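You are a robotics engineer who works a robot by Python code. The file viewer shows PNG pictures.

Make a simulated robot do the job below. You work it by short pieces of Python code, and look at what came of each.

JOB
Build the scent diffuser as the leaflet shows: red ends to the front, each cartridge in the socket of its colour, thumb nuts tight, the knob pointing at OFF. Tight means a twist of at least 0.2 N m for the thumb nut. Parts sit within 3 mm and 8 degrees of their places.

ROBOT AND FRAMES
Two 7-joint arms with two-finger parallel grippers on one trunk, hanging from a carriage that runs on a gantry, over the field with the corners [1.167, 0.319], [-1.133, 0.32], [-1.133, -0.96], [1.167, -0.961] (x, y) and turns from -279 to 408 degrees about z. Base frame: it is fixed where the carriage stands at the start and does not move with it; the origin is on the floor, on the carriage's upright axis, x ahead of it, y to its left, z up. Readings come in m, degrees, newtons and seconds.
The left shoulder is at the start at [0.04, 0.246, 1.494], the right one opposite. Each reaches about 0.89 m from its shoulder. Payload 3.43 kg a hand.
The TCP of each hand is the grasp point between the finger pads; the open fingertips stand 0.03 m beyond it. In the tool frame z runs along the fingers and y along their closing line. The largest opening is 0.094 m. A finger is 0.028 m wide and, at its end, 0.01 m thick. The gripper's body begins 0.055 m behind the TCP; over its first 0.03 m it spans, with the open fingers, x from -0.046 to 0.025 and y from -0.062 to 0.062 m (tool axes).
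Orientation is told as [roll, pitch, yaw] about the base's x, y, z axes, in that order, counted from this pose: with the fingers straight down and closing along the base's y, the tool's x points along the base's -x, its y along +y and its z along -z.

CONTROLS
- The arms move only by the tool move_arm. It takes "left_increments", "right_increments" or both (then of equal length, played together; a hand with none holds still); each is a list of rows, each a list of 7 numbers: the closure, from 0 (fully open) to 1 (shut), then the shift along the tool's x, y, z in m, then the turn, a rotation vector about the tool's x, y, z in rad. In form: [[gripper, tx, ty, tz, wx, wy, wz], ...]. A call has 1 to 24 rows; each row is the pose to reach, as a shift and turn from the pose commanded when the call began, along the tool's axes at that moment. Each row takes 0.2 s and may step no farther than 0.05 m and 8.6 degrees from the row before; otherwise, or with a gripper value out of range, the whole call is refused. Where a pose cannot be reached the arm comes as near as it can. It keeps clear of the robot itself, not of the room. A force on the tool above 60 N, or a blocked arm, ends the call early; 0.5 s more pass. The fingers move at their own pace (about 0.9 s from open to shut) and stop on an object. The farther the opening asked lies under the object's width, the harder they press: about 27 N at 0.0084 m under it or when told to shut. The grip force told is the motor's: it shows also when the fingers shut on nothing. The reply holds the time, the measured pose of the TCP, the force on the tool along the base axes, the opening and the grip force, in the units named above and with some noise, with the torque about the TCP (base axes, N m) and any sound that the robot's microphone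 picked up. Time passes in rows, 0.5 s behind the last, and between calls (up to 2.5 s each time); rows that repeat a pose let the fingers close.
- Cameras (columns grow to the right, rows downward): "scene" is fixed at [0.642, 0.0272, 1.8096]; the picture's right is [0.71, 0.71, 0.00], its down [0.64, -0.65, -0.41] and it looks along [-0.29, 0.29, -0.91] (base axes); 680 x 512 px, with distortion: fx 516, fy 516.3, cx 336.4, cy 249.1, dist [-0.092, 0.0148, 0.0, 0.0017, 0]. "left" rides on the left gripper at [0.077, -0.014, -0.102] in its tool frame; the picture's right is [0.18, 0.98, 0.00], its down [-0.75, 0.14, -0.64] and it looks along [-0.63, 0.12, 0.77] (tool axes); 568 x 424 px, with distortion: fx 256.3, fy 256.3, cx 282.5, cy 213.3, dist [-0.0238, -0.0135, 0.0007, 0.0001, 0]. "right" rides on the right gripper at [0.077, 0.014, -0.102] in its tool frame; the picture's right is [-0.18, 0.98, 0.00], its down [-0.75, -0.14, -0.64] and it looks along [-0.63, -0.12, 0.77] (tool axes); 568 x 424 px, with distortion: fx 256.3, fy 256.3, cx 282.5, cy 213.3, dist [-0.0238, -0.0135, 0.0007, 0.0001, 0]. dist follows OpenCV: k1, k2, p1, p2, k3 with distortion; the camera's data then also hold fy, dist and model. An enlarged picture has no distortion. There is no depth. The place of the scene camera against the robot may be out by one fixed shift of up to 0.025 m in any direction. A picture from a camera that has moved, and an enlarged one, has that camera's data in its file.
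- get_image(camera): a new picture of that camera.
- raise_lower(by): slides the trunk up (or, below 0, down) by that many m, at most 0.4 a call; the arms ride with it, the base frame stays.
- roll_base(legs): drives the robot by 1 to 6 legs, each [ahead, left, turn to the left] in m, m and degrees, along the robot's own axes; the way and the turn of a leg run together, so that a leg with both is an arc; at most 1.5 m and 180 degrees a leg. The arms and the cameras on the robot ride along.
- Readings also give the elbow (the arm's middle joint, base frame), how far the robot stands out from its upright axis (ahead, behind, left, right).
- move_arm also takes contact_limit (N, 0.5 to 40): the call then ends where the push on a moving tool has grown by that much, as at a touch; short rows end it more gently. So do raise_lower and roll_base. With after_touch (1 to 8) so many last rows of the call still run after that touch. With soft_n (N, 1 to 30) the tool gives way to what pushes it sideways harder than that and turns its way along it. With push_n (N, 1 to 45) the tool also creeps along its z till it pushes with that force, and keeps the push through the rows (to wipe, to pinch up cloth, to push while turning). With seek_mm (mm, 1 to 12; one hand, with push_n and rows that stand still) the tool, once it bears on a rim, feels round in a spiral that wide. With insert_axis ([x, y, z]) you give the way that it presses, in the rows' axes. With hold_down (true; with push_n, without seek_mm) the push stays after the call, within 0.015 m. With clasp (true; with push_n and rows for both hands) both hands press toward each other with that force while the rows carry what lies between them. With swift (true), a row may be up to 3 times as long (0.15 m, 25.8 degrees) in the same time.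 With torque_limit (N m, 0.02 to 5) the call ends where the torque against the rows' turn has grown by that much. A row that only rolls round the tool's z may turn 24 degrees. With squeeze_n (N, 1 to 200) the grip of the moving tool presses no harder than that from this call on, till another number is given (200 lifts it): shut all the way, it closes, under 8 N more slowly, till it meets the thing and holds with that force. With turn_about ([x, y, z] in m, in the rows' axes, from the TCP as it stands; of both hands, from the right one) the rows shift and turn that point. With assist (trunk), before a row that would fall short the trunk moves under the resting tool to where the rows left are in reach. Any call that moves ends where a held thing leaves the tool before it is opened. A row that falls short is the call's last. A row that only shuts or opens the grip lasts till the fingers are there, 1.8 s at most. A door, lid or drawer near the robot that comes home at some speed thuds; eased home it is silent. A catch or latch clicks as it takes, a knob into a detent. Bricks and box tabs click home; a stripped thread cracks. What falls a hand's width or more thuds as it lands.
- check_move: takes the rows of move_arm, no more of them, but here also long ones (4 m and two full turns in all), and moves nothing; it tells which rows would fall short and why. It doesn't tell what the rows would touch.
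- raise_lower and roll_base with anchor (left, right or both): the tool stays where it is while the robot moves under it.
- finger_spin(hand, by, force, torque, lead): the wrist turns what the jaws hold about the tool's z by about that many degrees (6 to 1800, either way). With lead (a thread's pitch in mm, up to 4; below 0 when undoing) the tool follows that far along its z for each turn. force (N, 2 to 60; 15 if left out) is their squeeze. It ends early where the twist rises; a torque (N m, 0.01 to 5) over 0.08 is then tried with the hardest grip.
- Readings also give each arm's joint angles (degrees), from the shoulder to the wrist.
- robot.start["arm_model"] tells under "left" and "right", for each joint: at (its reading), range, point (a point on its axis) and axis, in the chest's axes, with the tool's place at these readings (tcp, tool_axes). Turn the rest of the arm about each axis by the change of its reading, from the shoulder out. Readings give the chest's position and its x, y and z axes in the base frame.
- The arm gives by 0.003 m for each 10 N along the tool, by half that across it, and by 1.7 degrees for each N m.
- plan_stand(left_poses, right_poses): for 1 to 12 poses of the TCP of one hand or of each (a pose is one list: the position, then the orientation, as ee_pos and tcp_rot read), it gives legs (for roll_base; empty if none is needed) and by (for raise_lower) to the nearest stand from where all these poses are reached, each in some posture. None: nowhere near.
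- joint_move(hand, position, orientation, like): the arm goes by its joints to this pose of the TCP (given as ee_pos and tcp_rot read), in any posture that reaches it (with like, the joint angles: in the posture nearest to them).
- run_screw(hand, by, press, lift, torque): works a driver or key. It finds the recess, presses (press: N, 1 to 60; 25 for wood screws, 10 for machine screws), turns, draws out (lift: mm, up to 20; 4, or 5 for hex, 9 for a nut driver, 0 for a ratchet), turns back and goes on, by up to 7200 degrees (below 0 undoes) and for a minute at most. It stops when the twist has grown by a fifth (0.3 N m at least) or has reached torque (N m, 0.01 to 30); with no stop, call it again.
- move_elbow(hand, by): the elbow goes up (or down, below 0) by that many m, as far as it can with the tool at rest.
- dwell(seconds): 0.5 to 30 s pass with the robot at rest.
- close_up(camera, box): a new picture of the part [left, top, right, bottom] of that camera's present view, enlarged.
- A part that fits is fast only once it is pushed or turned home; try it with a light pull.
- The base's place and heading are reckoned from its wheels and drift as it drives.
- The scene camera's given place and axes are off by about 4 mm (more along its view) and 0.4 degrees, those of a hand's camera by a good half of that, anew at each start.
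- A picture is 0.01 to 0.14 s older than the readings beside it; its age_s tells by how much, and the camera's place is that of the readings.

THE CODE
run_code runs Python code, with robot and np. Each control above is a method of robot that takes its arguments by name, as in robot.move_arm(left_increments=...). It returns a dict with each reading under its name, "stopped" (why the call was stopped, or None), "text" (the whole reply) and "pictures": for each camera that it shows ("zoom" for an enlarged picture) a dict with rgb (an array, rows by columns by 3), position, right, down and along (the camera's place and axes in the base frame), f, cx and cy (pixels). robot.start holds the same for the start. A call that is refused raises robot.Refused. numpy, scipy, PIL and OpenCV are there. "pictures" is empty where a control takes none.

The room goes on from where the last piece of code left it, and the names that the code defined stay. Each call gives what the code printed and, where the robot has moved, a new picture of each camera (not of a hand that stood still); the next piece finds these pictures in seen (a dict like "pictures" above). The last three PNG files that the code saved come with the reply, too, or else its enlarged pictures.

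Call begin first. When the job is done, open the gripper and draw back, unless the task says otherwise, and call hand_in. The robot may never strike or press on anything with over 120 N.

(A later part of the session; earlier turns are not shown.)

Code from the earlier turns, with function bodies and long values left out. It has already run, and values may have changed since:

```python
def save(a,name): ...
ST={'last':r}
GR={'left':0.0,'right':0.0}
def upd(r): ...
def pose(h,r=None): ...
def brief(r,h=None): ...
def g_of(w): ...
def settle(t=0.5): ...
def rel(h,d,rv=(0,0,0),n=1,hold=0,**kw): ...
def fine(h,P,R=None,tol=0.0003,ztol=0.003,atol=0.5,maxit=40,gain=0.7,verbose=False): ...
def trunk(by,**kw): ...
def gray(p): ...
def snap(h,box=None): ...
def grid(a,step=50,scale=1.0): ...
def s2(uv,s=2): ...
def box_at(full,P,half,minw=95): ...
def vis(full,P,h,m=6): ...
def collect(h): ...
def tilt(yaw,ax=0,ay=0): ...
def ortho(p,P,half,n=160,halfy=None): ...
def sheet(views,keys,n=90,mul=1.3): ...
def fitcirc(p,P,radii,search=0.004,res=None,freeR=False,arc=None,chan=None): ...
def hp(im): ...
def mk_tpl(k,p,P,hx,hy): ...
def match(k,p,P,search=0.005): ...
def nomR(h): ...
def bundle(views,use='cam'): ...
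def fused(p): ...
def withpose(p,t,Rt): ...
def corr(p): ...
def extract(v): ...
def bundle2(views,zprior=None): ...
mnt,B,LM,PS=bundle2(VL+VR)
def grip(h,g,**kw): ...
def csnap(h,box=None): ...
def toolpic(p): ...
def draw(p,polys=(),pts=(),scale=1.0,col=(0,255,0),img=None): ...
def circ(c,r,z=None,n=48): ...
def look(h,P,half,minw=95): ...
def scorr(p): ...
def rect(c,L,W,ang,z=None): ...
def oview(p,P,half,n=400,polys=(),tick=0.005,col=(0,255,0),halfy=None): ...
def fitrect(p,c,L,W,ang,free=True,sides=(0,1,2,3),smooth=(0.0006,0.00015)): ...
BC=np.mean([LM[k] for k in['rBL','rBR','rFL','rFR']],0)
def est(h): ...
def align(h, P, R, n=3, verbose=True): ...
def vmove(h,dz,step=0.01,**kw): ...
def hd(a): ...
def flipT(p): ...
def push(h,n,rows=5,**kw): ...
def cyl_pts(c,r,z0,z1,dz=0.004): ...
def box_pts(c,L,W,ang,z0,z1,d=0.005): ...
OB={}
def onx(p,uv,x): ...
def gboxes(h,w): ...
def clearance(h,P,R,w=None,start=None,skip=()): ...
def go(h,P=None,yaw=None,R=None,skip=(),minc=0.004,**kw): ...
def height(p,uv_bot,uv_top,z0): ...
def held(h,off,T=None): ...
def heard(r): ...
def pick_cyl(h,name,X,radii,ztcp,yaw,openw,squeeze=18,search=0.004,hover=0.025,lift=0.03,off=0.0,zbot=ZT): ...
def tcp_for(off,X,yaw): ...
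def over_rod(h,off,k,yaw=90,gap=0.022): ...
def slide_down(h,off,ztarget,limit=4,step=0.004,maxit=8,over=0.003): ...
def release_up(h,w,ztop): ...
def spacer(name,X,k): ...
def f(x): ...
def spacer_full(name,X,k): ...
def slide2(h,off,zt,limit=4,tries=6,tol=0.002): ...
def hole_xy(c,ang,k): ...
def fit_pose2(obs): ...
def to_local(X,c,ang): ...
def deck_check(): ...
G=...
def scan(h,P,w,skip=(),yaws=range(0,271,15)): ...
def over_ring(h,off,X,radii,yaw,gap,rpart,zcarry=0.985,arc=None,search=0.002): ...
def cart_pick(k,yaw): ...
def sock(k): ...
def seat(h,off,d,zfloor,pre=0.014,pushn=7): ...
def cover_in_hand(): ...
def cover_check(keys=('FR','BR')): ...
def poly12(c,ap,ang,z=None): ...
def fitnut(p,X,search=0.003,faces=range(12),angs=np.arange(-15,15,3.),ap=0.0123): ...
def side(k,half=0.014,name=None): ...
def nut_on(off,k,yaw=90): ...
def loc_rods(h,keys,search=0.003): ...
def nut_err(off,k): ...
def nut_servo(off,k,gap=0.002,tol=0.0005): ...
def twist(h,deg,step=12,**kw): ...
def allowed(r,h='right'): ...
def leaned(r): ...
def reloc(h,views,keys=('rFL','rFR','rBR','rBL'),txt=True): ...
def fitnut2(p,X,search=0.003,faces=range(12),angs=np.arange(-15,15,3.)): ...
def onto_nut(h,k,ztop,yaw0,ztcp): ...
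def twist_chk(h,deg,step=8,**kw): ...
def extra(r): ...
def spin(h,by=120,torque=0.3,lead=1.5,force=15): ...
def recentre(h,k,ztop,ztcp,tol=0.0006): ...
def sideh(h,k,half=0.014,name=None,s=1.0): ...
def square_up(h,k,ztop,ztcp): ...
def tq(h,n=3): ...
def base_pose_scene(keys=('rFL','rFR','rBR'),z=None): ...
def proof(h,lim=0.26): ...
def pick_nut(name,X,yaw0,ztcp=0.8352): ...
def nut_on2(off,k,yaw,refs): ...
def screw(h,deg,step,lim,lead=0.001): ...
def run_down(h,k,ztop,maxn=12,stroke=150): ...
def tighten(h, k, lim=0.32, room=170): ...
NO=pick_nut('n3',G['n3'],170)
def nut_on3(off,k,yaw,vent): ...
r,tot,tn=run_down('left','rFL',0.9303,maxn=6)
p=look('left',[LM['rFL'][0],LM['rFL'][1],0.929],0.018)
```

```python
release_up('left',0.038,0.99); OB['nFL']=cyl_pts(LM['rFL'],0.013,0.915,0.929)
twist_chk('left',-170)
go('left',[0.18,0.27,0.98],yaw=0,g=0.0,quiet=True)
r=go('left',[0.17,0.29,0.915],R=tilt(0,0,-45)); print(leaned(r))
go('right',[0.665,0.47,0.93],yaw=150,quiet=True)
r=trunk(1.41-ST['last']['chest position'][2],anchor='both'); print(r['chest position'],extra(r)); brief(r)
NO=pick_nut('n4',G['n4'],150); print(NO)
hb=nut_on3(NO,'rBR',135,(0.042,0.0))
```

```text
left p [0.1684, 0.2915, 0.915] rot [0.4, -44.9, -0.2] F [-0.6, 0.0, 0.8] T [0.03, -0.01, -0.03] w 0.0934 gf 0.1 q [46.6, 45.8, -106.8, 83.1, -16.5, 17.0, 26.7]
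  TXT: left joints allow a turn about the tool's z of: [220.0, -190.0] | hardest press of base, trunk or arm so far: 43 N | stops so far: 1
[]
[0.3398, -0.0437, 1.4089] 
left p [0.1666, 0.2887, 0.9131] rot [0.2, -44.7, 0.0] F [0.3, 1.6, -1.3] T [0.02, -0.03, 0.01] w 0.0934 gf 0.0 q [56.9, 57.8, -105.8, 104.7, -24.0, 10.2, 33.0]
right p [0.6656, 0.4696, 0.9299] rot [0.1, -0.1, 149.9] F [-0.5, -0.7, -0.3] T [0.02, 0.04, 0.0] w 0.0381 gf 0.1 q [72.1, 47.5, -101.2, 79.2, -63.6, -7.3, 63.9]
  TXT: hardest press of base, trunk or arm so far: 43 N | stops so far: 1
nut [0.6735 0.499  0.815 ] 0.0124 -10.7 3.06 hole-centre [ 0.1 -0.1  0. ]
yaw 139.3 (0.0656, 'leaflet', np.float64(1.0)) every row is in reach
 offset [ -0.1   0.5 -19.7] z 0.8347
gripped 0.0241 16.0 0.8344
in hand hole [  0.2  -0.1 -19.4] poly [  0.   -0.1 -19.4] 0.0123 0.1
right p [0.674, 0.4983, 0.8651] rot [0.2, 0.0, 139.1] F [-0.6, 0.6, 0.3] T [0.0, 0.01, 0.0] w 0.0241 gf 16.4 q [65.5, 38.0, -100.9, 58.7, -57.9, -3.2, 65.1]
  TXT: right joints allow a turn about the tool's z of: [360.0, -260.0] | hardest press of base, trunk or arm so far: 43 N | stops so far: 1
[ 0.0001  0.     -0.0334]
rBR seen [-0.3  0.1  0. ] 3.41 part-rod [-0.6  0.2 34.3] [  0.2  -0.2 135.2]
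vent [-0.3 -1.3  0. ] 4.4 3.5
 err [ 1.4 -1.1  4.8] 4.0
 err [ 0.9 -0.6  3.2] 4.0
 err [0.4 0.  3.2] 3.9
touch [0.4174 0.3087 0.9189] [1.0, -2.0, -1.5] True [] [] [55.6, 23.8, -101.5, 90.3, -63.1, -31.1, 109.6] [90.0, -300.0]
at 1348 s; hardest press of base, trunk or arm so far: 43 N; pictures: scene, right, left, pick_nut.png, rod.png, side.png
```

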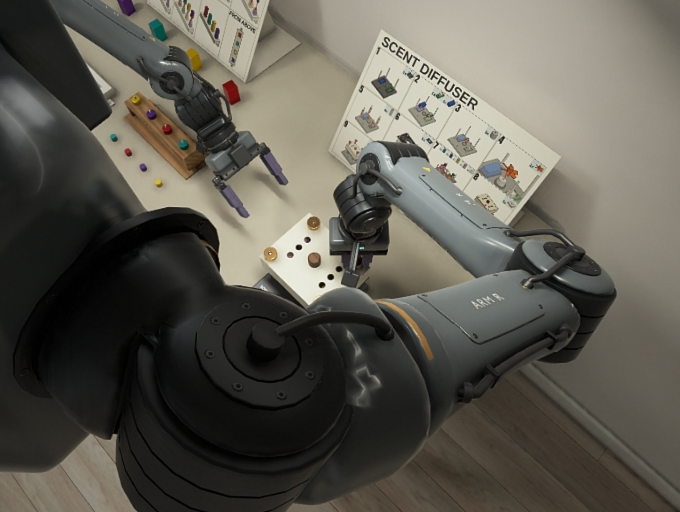

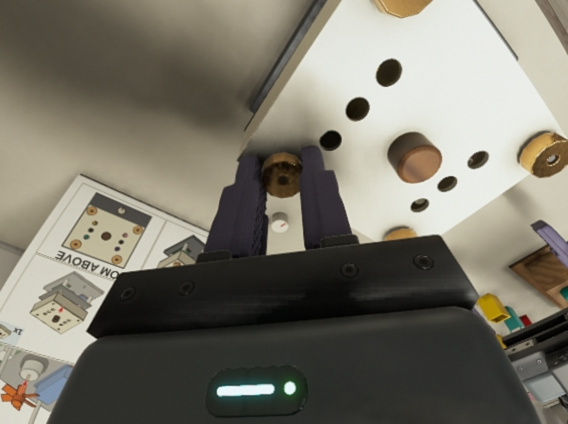

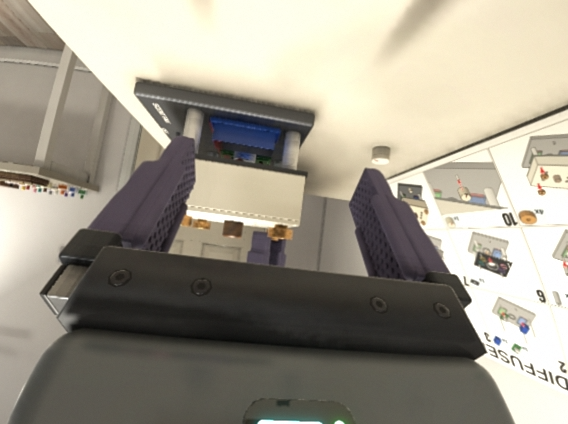

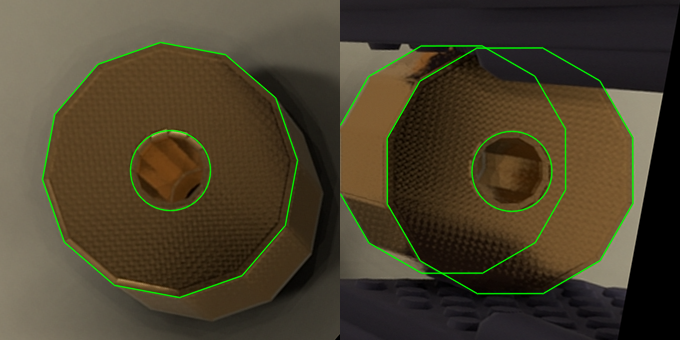

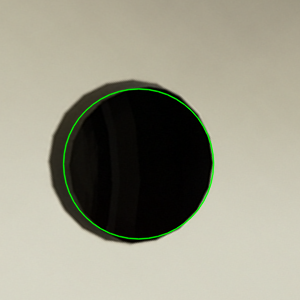

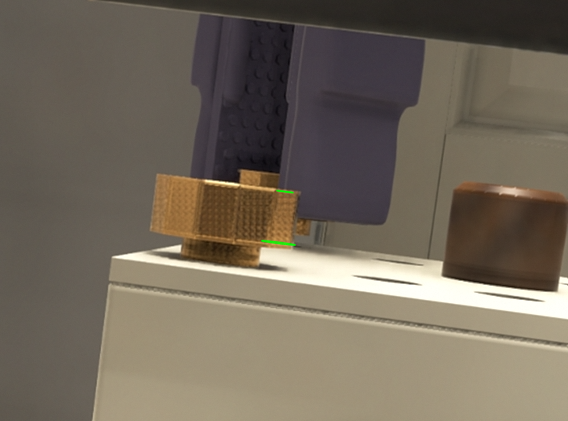

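```python
OB['nBR']=cyl_pts(LM['rBR'],0.013,0.915,0.929)
r=twist_chk('right',30,step=6,push_n=2,torque_limit=0.15); print(held('right',NO),r['right_force'],r['right_wrist_torque'],r['right_joint angles'],leaned(r))
grip('right',g_of(0.037)); twist_chk('right',-180)
r,tot,tn=run_down('right','rBR',0.9322,maxn=5); print(tot,tn)
```

```text
[0.4166 0.3089 0.9189] [2.0, -3.1, 3.5] [-0.01, -0.02, 0.03] [50.5, 24.6, -94.1, 89.4, -66.7, -34.8, 135.9] []
 centred [ -0.3   0.3 -19.6] z 0.9518 nut at [-0.5  0.9  0. ] ang -14.5 yaw -74.9
 screw 149.8 T [0.02, 0.01, -0.01] F [-0.6, -0.1, 0.0] w 0.0238  [] [] j2 24.6
 centred [ -0.1  -0.3 -20.1] z 0.9519 nut at [ 0.6 -1.   0. ] ang -13.5 yaw -74.6
 screw 150.2 T [-0.04, 0.03, 0.0] F [1.3, 2.3, -0.9] w 0.0241  [] [] j2 24.5
 centred [ -0.3  -0.  -21.6] z 0.953 nut at [-0.2 -0.1  0. ] ang -12.9 yaw -74.6
 screw 150.4 T [-0.04, 0.05, 0.04] F [-0.2, 3.7, -1.1] w 0.0239  [] [] j2 24.8
 centred [ -0.1   0.  -21.1] z 0.9521 nut at [-1.1 -1.1  0. ] ang -14.8 yaw -74.5
 screw 149.7 T [0.01, 0.04, -0.04] F [-0.2, 2.1, -0.6] w 0.024  [] [] j2 24.8
 centred [  0.2  -0.1 -20.3] z 0.9509 nut at [ 0.3 -0.4  0. ] ang -14.5 yaw -74.6
 screw 150.1 T [0.0, -0.02, 0.04] F [0.2, -0.6, -0.2] w 0.0239  [] [] j2 24.7
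750.1999999999999 None
at 1412 s; hardest press of base, trunk or arm so far: 43 N; pictures: scene, right, 2359_zoom.png, 2362_zoom.png, 2370_zoom.png
```

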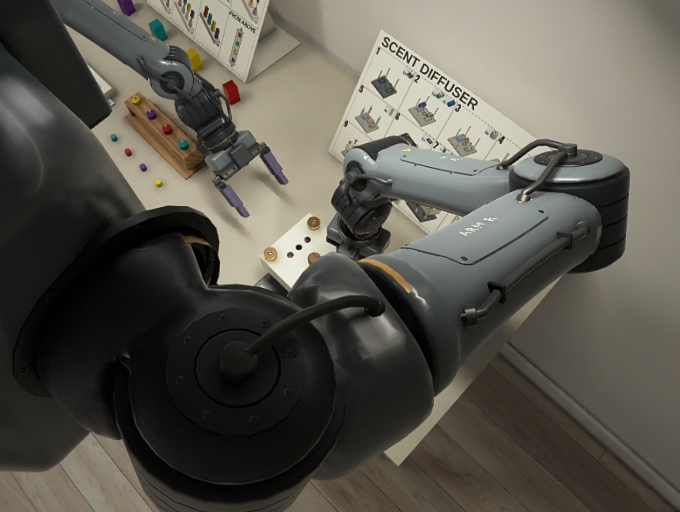

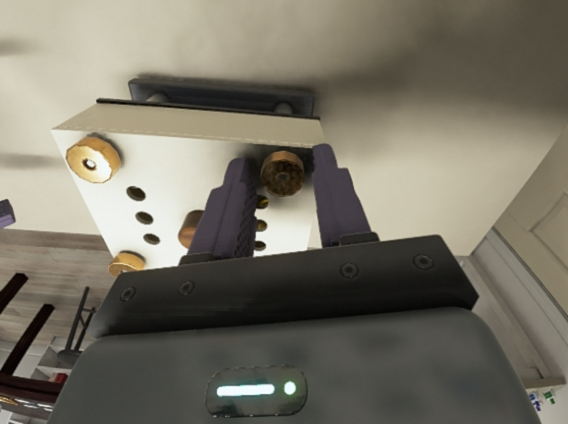

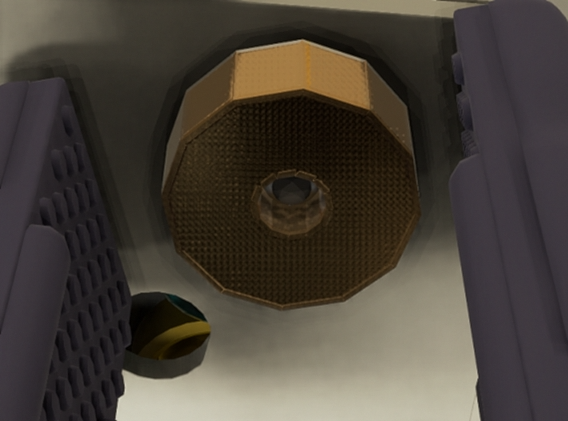

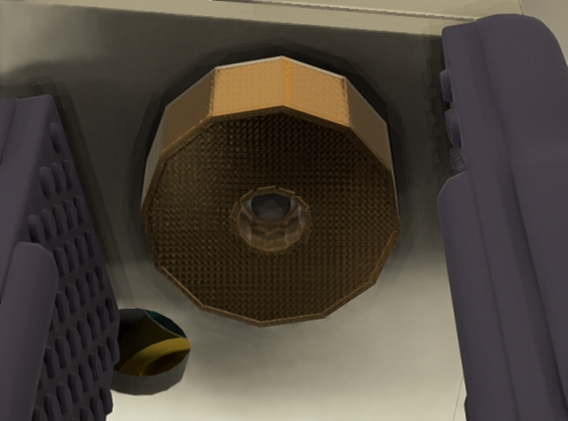

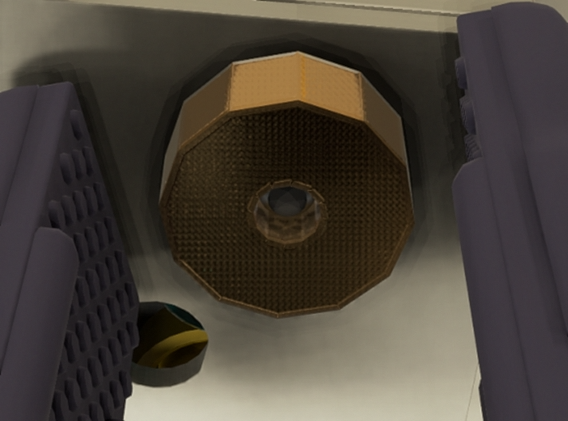

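```python
if not r['stopped']:
    r,tot,tn=run_down('right','rBR',0.9301,maxn=6); print(tot,tn)
assert r['stopped']
print(tighten('right','rBR',room=max(0,170-tn))); proof('right')
p=look('right',[LM['rBR'][0],LM['rBR'][1],0.929],0.018); save(p['rgb'],'a.png')
```

```text
centred [ -0.5  -0.2 -20.3] z 0.9504 nut at [ 1.4 -0.3  0. ] ang -14.5 yaw -74.7
 screw 150.2 T [-0.05, -0.02, 0.02] F [-0.7, 0.7, -0.5] w 0.024  [] [] j2 24.7
 centred [ -0.1   0.  -20.3] z 0.95 nut at [-0.6 -0.   0. ] ang -15.0 yaw -74.8
 screw 149.8 T [0.03, -0.18, 0.01] F [1.1, 1.0, -0.4] w 0.0239  [] [] j2 24.7
 centred [ -0.6   0.4 -19.8] z 0.949 nut at [-1.3 -0.3  0. ] ang -13.8 yaw -74.7
 screw 67.4 T [0.01, 0.02, -0.12] F [-0.2, -0.4, -0.5] w 0.0238 stop [] [] j2 21.7
367.4 67.39999999999999
 screw 27.8 T [-0.03, -0.01, 0.14] F [2.3, 1.9, 0.0] w 0.0237  [] [] j2 23.1
 screw 27.7 T [-0.04, 0.02, 0.26] F [1.0, 3.6, -0.4] w 0.0237  [] [] j2 24.1
 screw 27.7 T [0.1, -0.03, 0.2] F [1.1, 3.2, 0.3] w 0.0246  [] [] j2 24.8
 screw 27.0 T [-0.01, 0.09, 0.22] F [1.8, 2.9, -0.1] w 0.0242  [] [] j2 24.8
nut ang -8.2 yaw -132.3 turn 4.1
 centred [  0.4   0.2 -20.4] z 0.9494 nut at [ 0.1 -1.8  0. ] ang -8.7 yaw -128.3
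 screw 7.5 T [-0.1, 0.01, -0.04] F [-0.9, -2.4, 1.5] w 0.0241 stop [] [] j2 22.0
True
proof 0.26 stopped in row 14 turned 2.5 [0.04, -0.06, -0.06] 0.0241 []
at 1495 s; hardest press of base, trunk or arm so far: 43 N; pictures: scene, right, a.png
```

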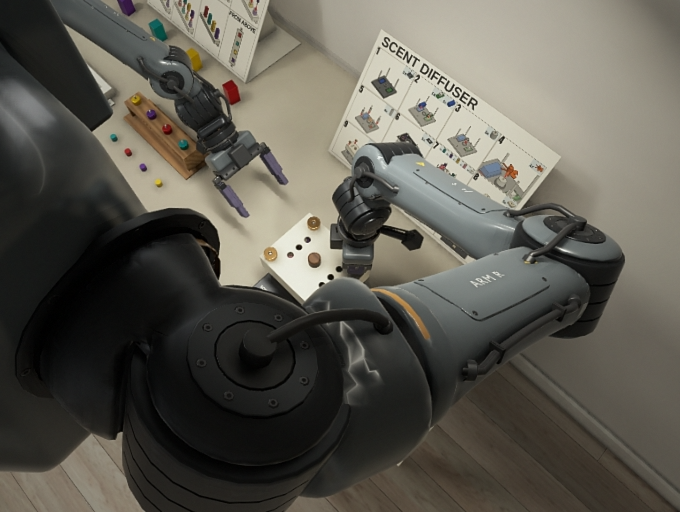

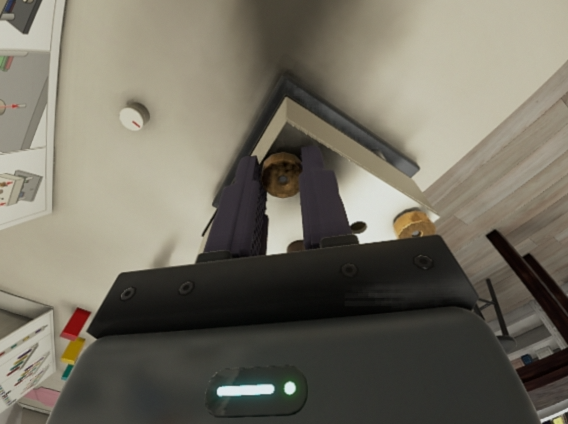

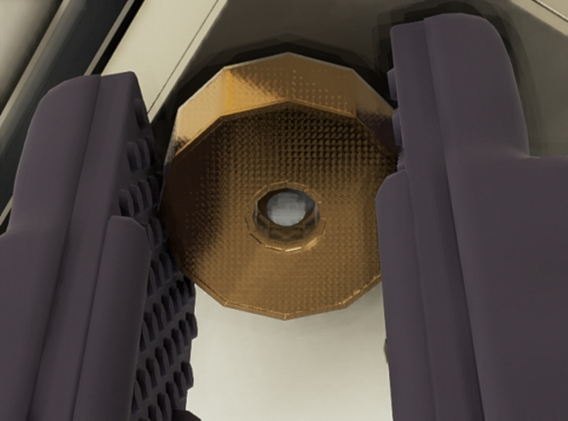

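```python
def nut_angle(h,k,a0=None,n=2):
    X=np.array([LM[k][0],LM[k][1],0.929]); out=[]
    for i in range(n):
        p=look(h,X,0.018); c,ap,ang,s=fitnut(p,X,search=0.003,ap=0.0124,**({} if a0 is None else {'angs':[a0-9,a0-6,a0-3,a0,a0+3]})); out.append(ang); a0=ang
    return float(np.mean(out))
def hold_test(h,k,lim=0.25,reps=4):
    grip(h,g_of(0.037)); square_up(h,k,0.929,0.9495); a0=nut_angle(h,k); y0=ST['last'][h+'_tcp_rot'][2]
    for i in range(reps):
        grip(h,1.0,squeeze_n=200); T,_=tq(h,2)
        r=twist(h,6,step=0.25,torque_limit=float(lim-T[2])); y=r[h+'_tcp_rot'][2]; print('  base',T[2],'stop' if r['stopped'] else 'NO STOP','turned',round((y0-y+180)%360-180,1),heard(r),leaned(r))
        grip(h,g_of(0.033)); a=nut_angle(h,k,a0); print('  nut moved',round(a0-a,1))
        # square again
        d=(a-y+15)%30-15
        if abs(d)>0.7: twist(h,-d,step=3)
        y0=ST['last'][h+'_tcp_rot'][2]
    return a0-a
hold_test('right','rBR')
```

```text
nut ang -14.7 yaw -138.2 turn 3.5
 centred [  0.   -0.2 -20.1] z 0.9491 nut at [-0.4 -0.5  0. ] ang -14.8 yaw -134.9
  base -0.02 NO STOP turned 5.3 [] []
  nut moved 4.4
  base 0.02 stop turned 1.7 [] []
  nut moved 4.9
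  base 0.0 NO STOP turned 5.5 [] []
  nut moved 8.8
  base -0.005 NO STOP turned 5.3 [] []
  nut moved 12.7
at 1539 s; hardest press of base, trunk or arm so far: 43 N; pictures: scene, right, 2492_zoom.png, 2500_zoom.png, 2502_zoom.png
```

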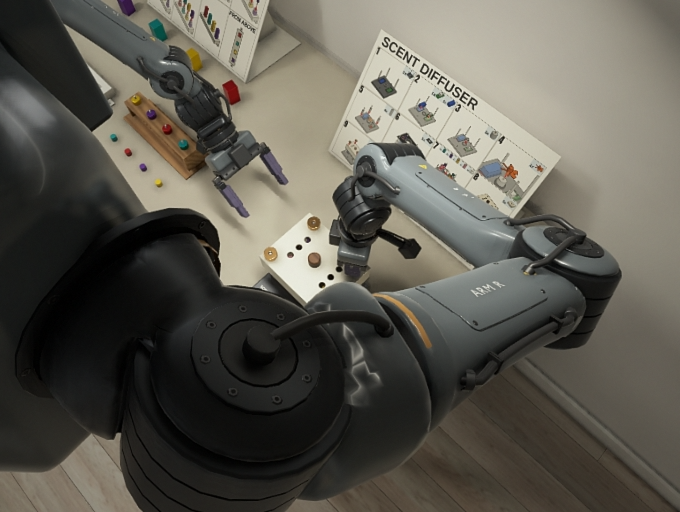

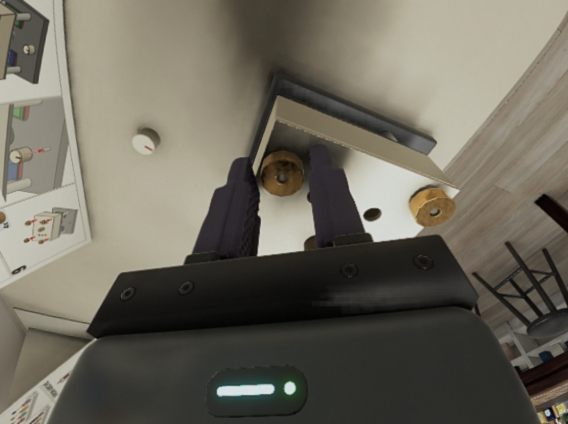

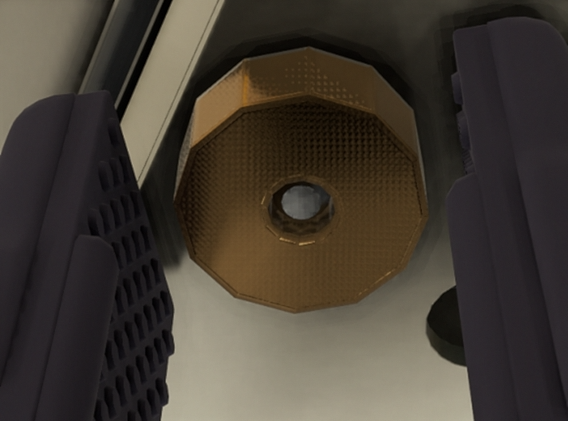

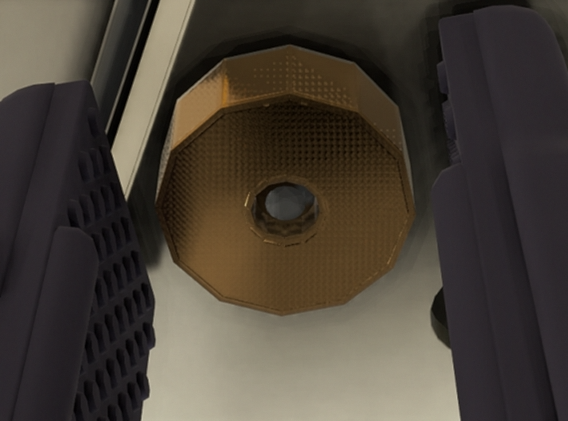

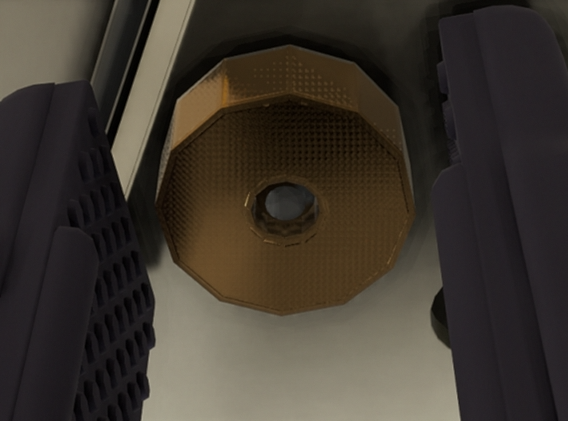

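```python
def strokes(h,k,n=4,deg=14,step=1.0,lim=0.36,ztcp=0.9495):
    tot=0
    a0=nut_angle(h,k)
    for i in range(n):
        y=ST['last'][h+'_tcp_rot'][2]; d=(a0-y+15)%30-15
        if abs(d)>0.7: twist(h,-d,step=3)
        grip(h,1.0,squeeze_n=200); T,_=tq(h,1)
        r,tn=screw(h,deg,step,float(np.clip(lim-max(0,T[2]),0.2,lim)))
        T2,F2=tq(h,2)
        grip(h,g_of(0.033)); a=nut_angle(h,k,a0-tn*0.6+3); mv=a0-a; tot+=mv
        print('  stroke',i,'hand',round(tn,1),'nut',round(mv,1),'T0',T[2],'Tend',T2[2],'Fz',F2[2])
        a0=a
    return tot
print(allowed(ST['last'],'right'), ST['last']['right_tcp_rot'], ST['last']['right_joint angles'])
square_up('right','rBR',0.929,0.9495)
print(strokes('right','rBR',4))
```

```text
[340.0, -230.0] [0.0, -0.3, -148.0] [58.8, 22.8, -106.6, 90.7, -60.3, -28.7, 35.0]
nut ang 3.6 yaw -148.0 turn 1.6
 centred [ -0.    0.1 -21. ] z 0.95 nut at [ 0.7 -1.4  0. ] ang 3.0 yaw -146.5
 screw 13.3 T [0.05, -0.03, 0.28] F [0.1, 0.9, 0.6] w 0.0246  [] [] j2 23.5
  stroke 0 hand 13.3 nut 4.8 T0 0.0 Tend 0.145 Fz 0.4
 screw 7.3 T [0.02, 0.02, -0.05] F [0.3, 0.1, -0.2] w 0.024 stop [] [] j2 23.4
  stroke 1 hand 7.3 nut 2.7 T0 0.02 Tend -0.015 Fz 0.0
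 screw 13.6 T [-0.03, 0.0, 0.24] F [-0.6, 0.1, 0.0] w 0.0244  [] [] j2 23.7
  stroke 2 hand 13.6 nut 5.9 T0 0.01 Tend 0.14 Fz -0.2
 screw 13.3 T [0.0, -0.02, 0.27] F [0.0, -0.3, 0.7] w 0.0243  [] [] j2 24.0
  stroke 3 hand 13.3 nut 5.5 T0 0.0 Tend 0.12 Fz -0.1
18.93789900755451
at 1576 s; hardest press of base, trunk or arm so far: 43 N; pictures: scene, right, 2551_zoom.png, 2561_zoom.png, 2563_zoom.png
```

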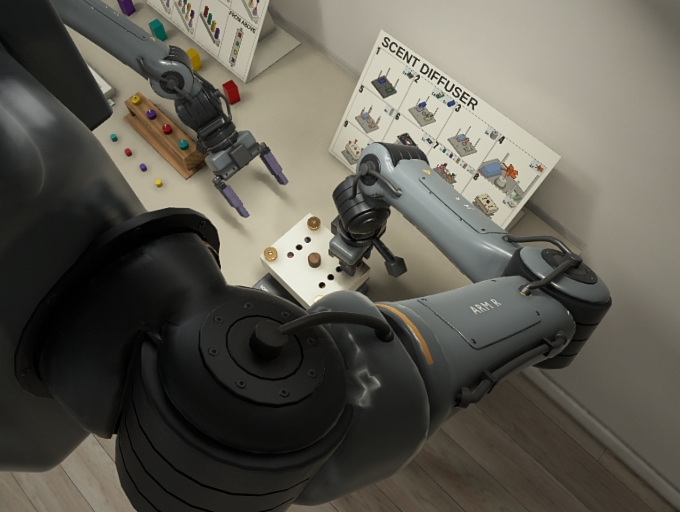

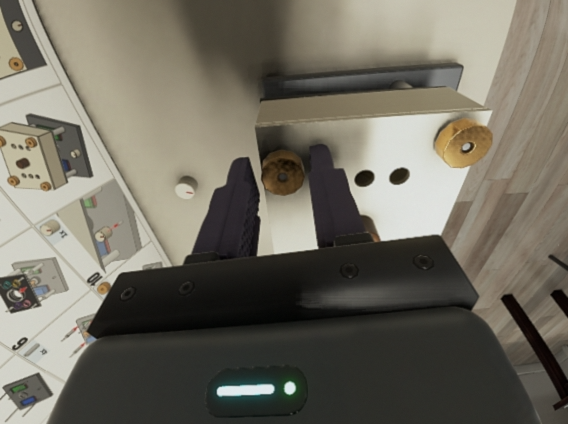

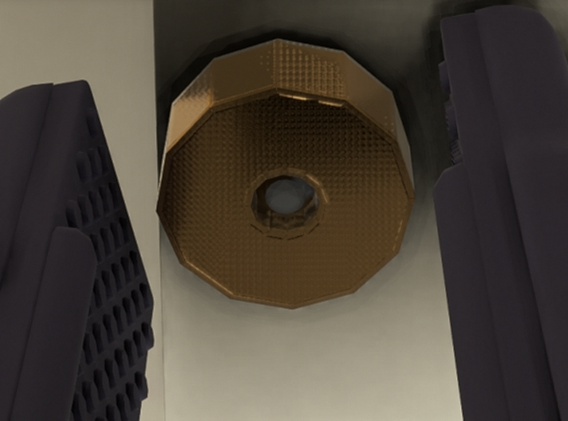

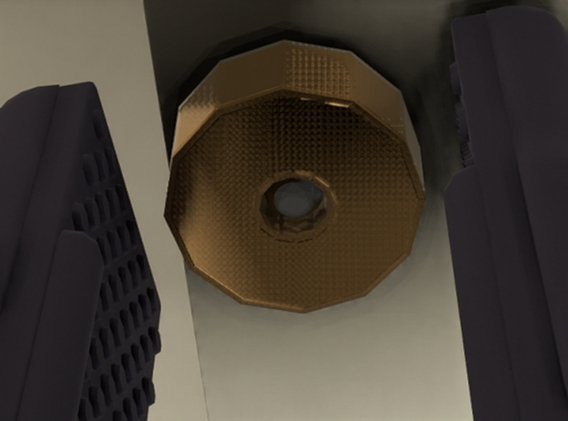

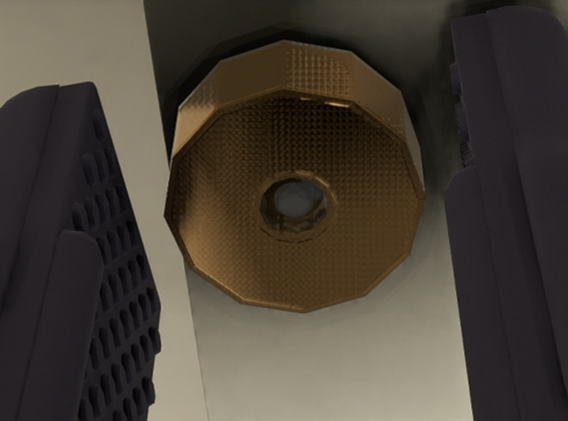

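```python
r=vmove('right',-0.0025,step=0.001,contact_limit=2); brief(r,'right')
print(est('right')[0])
print(strokes('right','rBR',6,deg=16,step=1.5,lim=0.45))
brief(ST['last'],'right')
```

```text
right p [0.4186, 0.3078, 0.9482] rot [-0.1, -0.1, -174.8] F [-0.9, 0.9, -0.7] T [0.0, 0.01, 0.01] w 0.0333 gf 0.0 q [53.9, 24.1, -99.8, 90.0, -63.5, -32.6, 58.3]
  TXT: right joints allow a turn about the tool's z of: [310.0, -250.0] | hardest press of base, trunk or arm so far: 43 N | stops so far: 1
[0.4181 0.3076 0.9483]
 screw 15.2 T [-0.06, -0.04, 0.27] F [0.5, -0.5, 0.1] w 0.0244  [] [] j2 24.1
  stroke 0 hand 15.2 nut 4.3 T0 -0.02 Tend 0.13 Fz 0.1
 screw 15.3 T [0.0, 0.01, 0.22] F [-0.4, 0.6, 0.0] w 0.0246  [] [] j2 24.2
  stroke 1 hand 15.3 nut 4.6 T0 0.02 Tend 0.14 Fz 0.1
 screw 15.6 T [0.02, 0.06, 0.18] F [-1.1, 1.8, 0.4] w 0.0244  [] [] j2 24.3
  stroke 2 hand 15.6 nut 4.5 T0 0.01 Tend 0.145 Fz -0.4
 screw 15.5 T [0.0, 0.0, 0.23] F [0.4, 0.2, -0.4] w 0.0245  [] [] j2 24.5
  stroke 3 hand 15.5 nut 4.3 T0 0.03 Tend 0.135 Fz -0.4
 screw 15.3 T [0.02, -0.01, 0.23] F [-0.7, 0.9, -0.1] w 0.0245  [] [] j2 24.6
  stroke 4 hand 15.3 nut 3.3 T0 -0.01 Tend 0.14 Fz -0.1
 screw 15.5 T [0.02, 0.02, 0.19] F [-0.6, 1.1, 2.2] w 0.0246  [] [] j2 24.9
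  stroke 5 hand 15.5 nut 2.7 T0 -0.03 Tend 0.135 Fz 2.7
23.651624030399603
right p [0.4179, 0.309, 0.9457] rot [0.0, 0.1, 157.4] F [-0.8, -0.2, -0.2] T [0.0, 0.0, -0.01] w 0.0323 gf 0.0 q [50.1, 24.5, -94.1, 89.0, -66.2, -35.2, 83.3]
  TXT: right joints allow a turn about the tool's z of: [280.0, -280.0] | hardest press of base, trunk or arm so far: 43 N | stops so far: 1
at 1628 s; hardest press of base, trunk or arm so far: 43 N; pictures: scene, right, 2630_zoom.png, 2640_zoom.png, 2642_zoom.png
```

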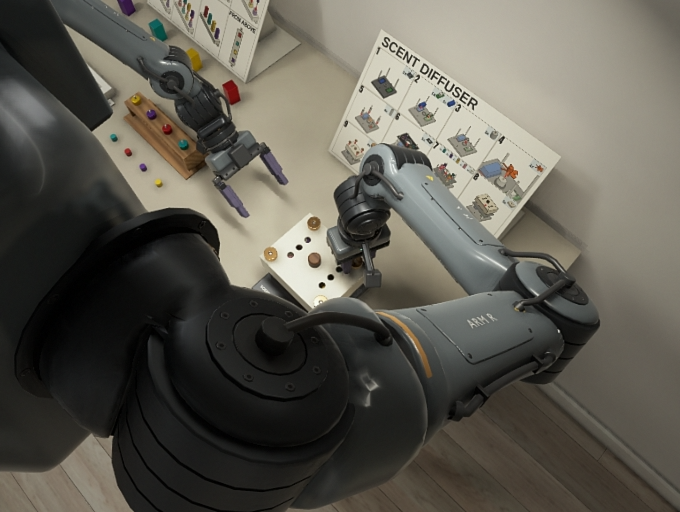

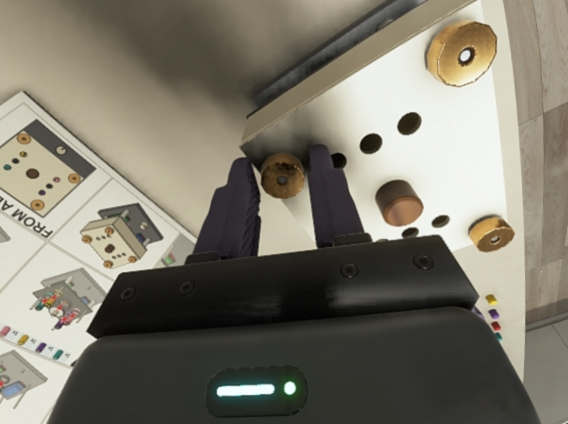

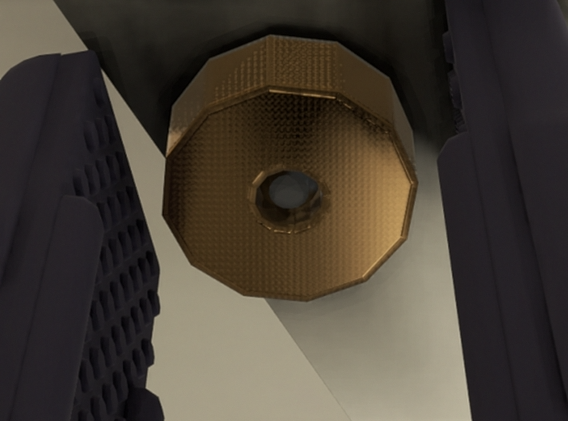

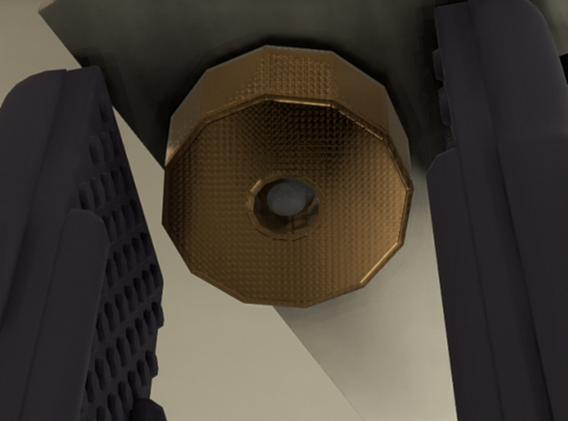

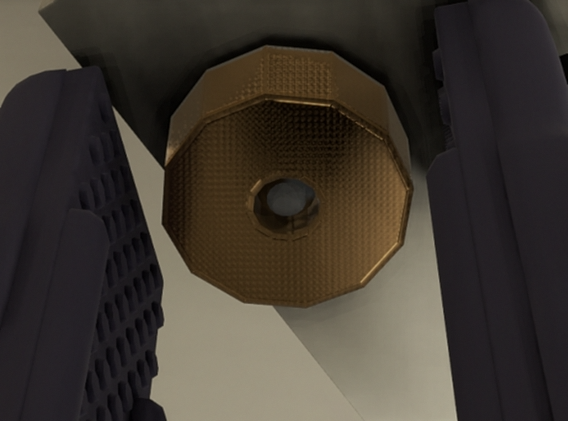

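```python
vmove('right',0.002,step=0.001); print(est('right')[0])
def curve(h,k,n=16,d=1.0):
    a0=nut_angle(h,k); y=ST['last'][h+'_tcp_rot'][2]; dd=(a0-y+15)%30-15
    if abs(dd)>0.5: twist(h,-dd,step=3)
    r=grip(h,1.0,squeeze_n=200); a1=nut_angle(h,k,a0); y0=r[h+'_tcp_rot'][2]; print('nut',a0,a1,'yaw',y0,'w',r[h+'_gripper_width']); a=a1
    for i in range(n):
        r=twist(h,d,step=d/2); T1=r[h+'_wrist_torque'][2]; T,F=tq(h,2); a=nut_angle(h,k,a+1.5,n=1); r=ST['last']
        print(i,'hand',round((y0-r[h+'_tcp_rot'][2]+180)%360-180,1),'nut',round(a1-a,1),'T',T1,T[2],'w',r[h+'_gripper_width'],'gf',r[h+'_gripper_force'],'F',F,heard(r))
    grip(h,g_of(0.033)); print('after',round(a1-nut_angle(h,k,a+1.5),1))
curve('right','rBR')
```

```text
[0.4173 0.3095 0.9501]
nut -8.671758724002913 -8.888180188523261 yaw 171.5 w 0.0237
0 hand 1.0 nut -0.9 T 0.24 0.145 w 0.0238 gf 26.6 F [-2.1  1.6 -0.2] []
1 hand 1.9 nut -0.2 T 0.23 0.13 w 0.0241 gf 26.9 F [1.8 1.6 0.2] []
2 hand 2.7 nut -0.5 T 0.24 0.125 w 0.0241 gf 26.3 F [-0.2  0.8 -0.1] []
3 hand 3.8 nut 0.5 T 0.28 0.16 w 0.0241 gf 27.2 F [ 1.5  1.6 -1. ] []
4 hand 4.7 nut 4.8 T 0.23 0.17 w 0.0241 gf 26.5 F [-0.1  0.4 -0.4] []
5 hand 5.9 nut 2.1 T 0.3 0.12 w 0.0241 gf 27.2 F [-0.2  3.4 -0.2] []
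6 hand 6.8 nut 2.7 T 0.3 0.14 w 0.0241 gf 26.9 F [-1.4  2.4  0.2] []
7 hand 7.9 nut 3.4 T 0.15 0.165 w 0.0241 gf 26.8 F [-0.2  0.6  0.4] []
8 hand 8.6 nut 1.3 T 0.2 0.18 w 0.0241 gf 27.6 F [ 0.8  1.4 -3.6] []
9 hand 9.8 nut 3.5 T 0.31 0.15 w 0.0241 gf 27.0 F [ 2.8  2.8 -0.3] []
10 hand 10.7 nut 5.4 T 0.32 0.16 w 0.0241 gf 26.9 F [1.4 1.4 0. ] []
11 hand 11.8 nut 6.0 T 0.27 0.15 w 0.0241 gf 26.9 F [0.1 1.  0.4] []
12 hand 12.6 nut 6.5 T 0.3 0.145 w 0.0242 gf 27.2 F [1.6 2.6 0. ] []
13 hand 13.9 nut 6.8 T 0.26 0.16 w 0.0242 gf 27.3 F [ 1.7  2.6 -0. ] []
14 hand 14.7 nut 6.9 T 0.26 0.14 w 0.0243 gf 27.3 F [ 1.9  2.4 -1. ] []
15 hand 15.8 nut 8.0 T 0.2 0.145 w 0.0243 gf 26.8 F [2.2 1.8 0.2] []
after 8.2
at 1658 s; hardest press of base, trunk or arm so far: 43 N; pictures: scene, 2735_zoom.png, 2738_zoom.png, 2740_zoom.png
```

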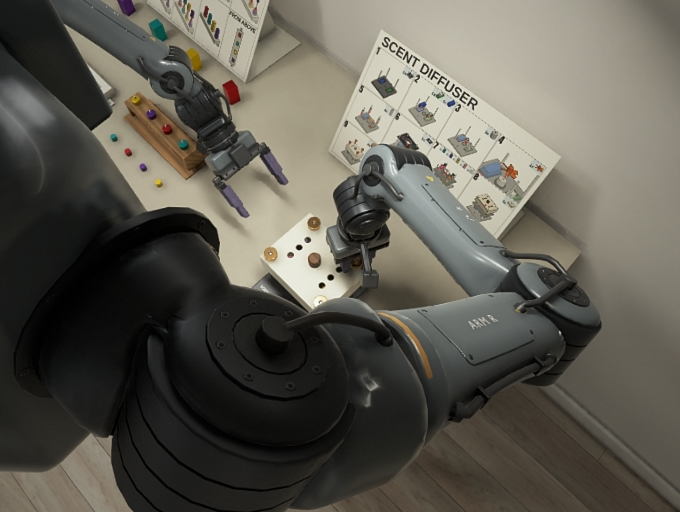

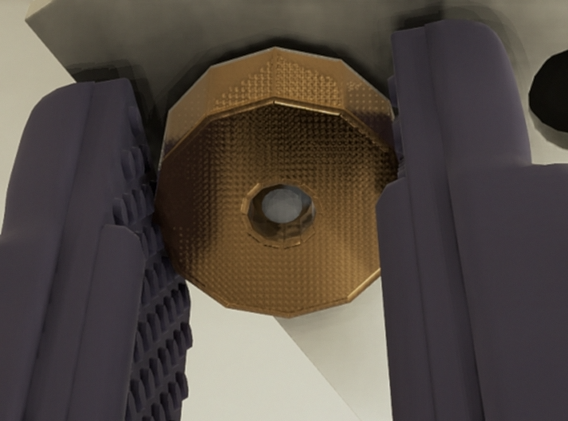

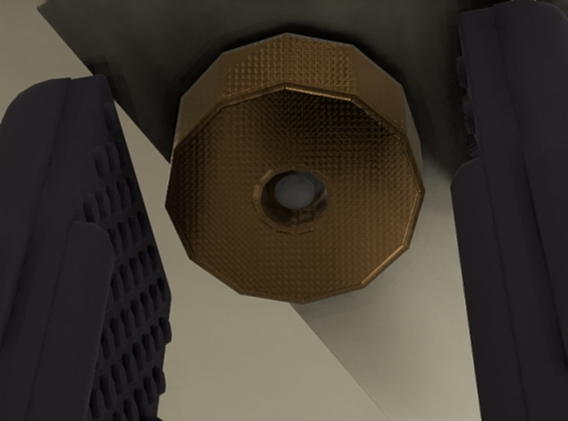

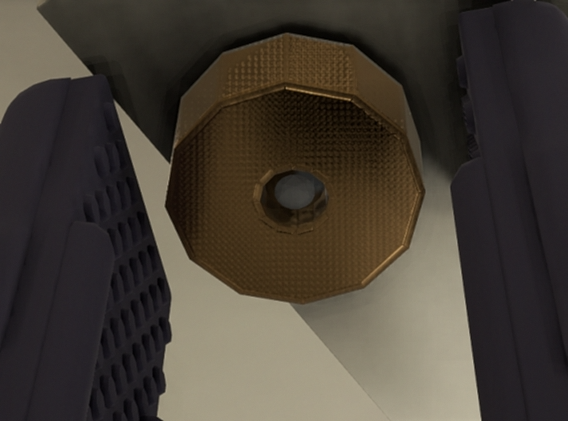

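```python
grip('right',g_of(0.037)); release_up('right',0.037,0.985)
print(allowed(ST['last'],'right'))
twist_chk('right',-100)
brief(ST['last'],'right')
onto_nut('right','rFR',0.929,270,0.9495)
```

```text
[80.0, -290.0]
right p [0.4178, 0.3079, 0.986] rot [0.1, -0.2, -104.4] F [-0.5, 0.0, 0.0] T [0.03, 0.01, 0.01] w 0.0372 gf 0.0 q [65.2, 23.1, -109.6, 97.0, -63.0, -25.8, -1.5]
  TXT: right joints allow a turn about the tool's z of: [180.0, -190.0] | hardest press of base, trunk or arm so far: 43 N | stops so far: 1
nut [ 0.2 -1.2  0. ] 0.0124 -10.9 5.06 hole [ 0.3 -1.1  0. ]
 offset [ -0.5   0.  -20.7] z 0.9497
 offset [ -0.   -0.1 -21. ] z 0.95
right p [0.4281, 0.208, 0.949] rot [0.1, 0.1, -100.6] F [-0.5, -0.5, 0.3] T [0.01, 0.01, -0.02] w 0.0361 gf 0.2 q [58.0, 24.0, -115.9, 105.0, -58.1, -38.0, 0.0]
  TXT: right joints allow a turn about the tool's z of: [200.0, -190.0] | hardest press of base, trunk or arm so far: 43 N | stops so far: 1
at 1670 s; hardest press of base, trunk or arm so far: 43 N; pictures: scene, right, nut.png
```

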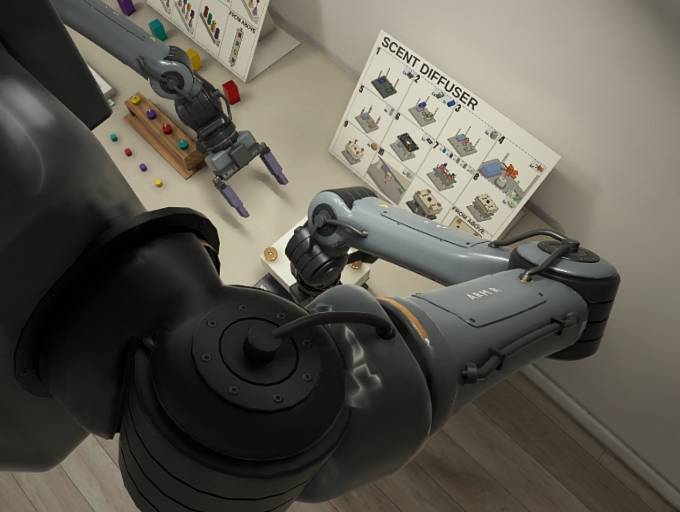

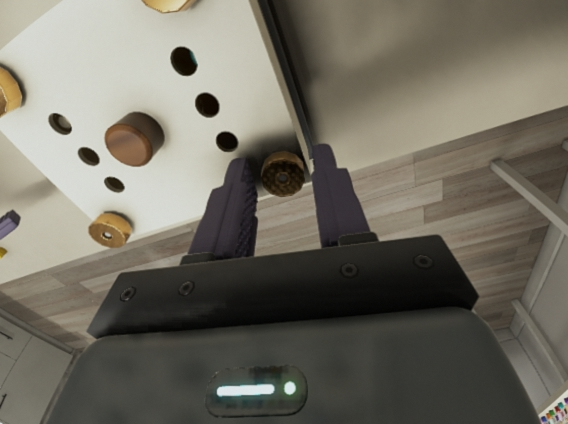

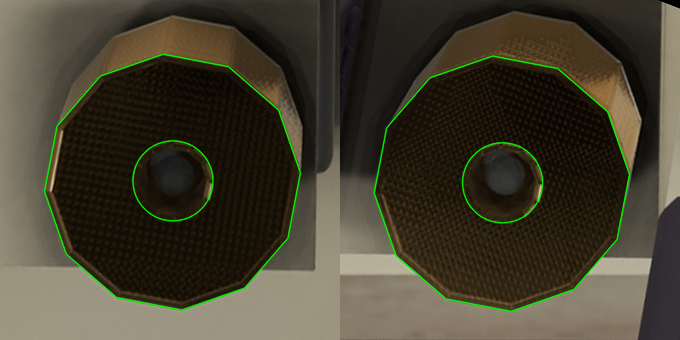

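```python
def slow(h,k,n=14,d=1.0,ztcp=0.9492):
    a0=nut_angle(h,k); y=ST['last'][h+'_tcp_rot'][2]; dd=(a0-y+15)%30-15
    if abs(dd)>0.5: twist_chk(h,-dd,step=3)
    recentre(h,k,0.929,ztcp)
    t=robot.check_move(**{h+'_increments':[[GR[h],0,0,0,0,0,float(np.radians(x))] for x in (8,16,24)]})['text']
    assert 'every row' in t,t
    r=grip(h,1.0,squeeze_n=200); y0=r[h+'_tcp_rot'][2]; Ts=[]; T0=tq(h,1)[0][2]
    for i in range(n):
        r=twist(h,d,step=d/2); Ts.append(r[h+'_wrist_torque'][2])
        if heard(r) or leaned(r) or r['stopped']: brief(r,h); raise RuntimeError('event')
    hand=(y0-r[h+'_tcp_rot'][2]+180)%360-180
    grip(h,g_of(0.033)); a=nut_angle(h,k,a0-hand*0.6+3); Tfree=tq(h,2)[0][2]
    print('slow: hand',round(hand,1),'nut',round(a0-a,1),'T0',T0,'Tfree',Tfree,'median',np.median(Ts[2:]),Ts,'j2',r[h+'_joint angles'][1]); return a0-a,float(np.median(Ts[2:]))
for i in range(3): slow('right','rFR')
```

```text
centred [ -0.  -0. -21.] z 0.95 nut at [-0.7 -1.3  0. ] ang -10.4 yaw -100.6
slow: hand 13.6 nut 0.7 T0 0.04 Tfree -0.025 median 0.275 [0.19, 0.21, 0.28, 0.28, 0.38, 0.35, 0.28, 0.29, 0.27, 0.24, 0.25, 0.21, 0.21, 0.22] j2 25.2
 centred [ -0.2  -0.3 -20.2] z 0.9492 nut at [-0.4 -0.7  0. ] ang -10.7 yaw -100.9
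slow: hand 13.2 nut 0.2 T0 -0.01 Tfree 0.025 median 0.245 [0.25, 0.25, 0.26, 0.34, 0.31, 0.28, 0.25, 0.23, 0.26, 0.22, 0.24, 0.23, 0.23, 0.18] j2 25.0
 centred [  0.2  -0.4 -20.1] z 0.9491 nut at [-0.2 -0.7  0. ] ang -10.6 yaw -101.1
slow: hand 13.2 nut -0.1 T0 0.02 Tfree -0.02 median 0.27 [0.24, 0.26, 0.35, 0.27, 0.35, 0.28, 0.27, 0.29, 0.26, 0.27, 0.24, 0.24, 0.2, 0.22] j2 25.1
at 1713 s; hardest press of base, trunk or arm so far: 43 N; pictures: scene, right, 2840_zoom.png, 2860_zoom.png, 2862_zoom.png
```

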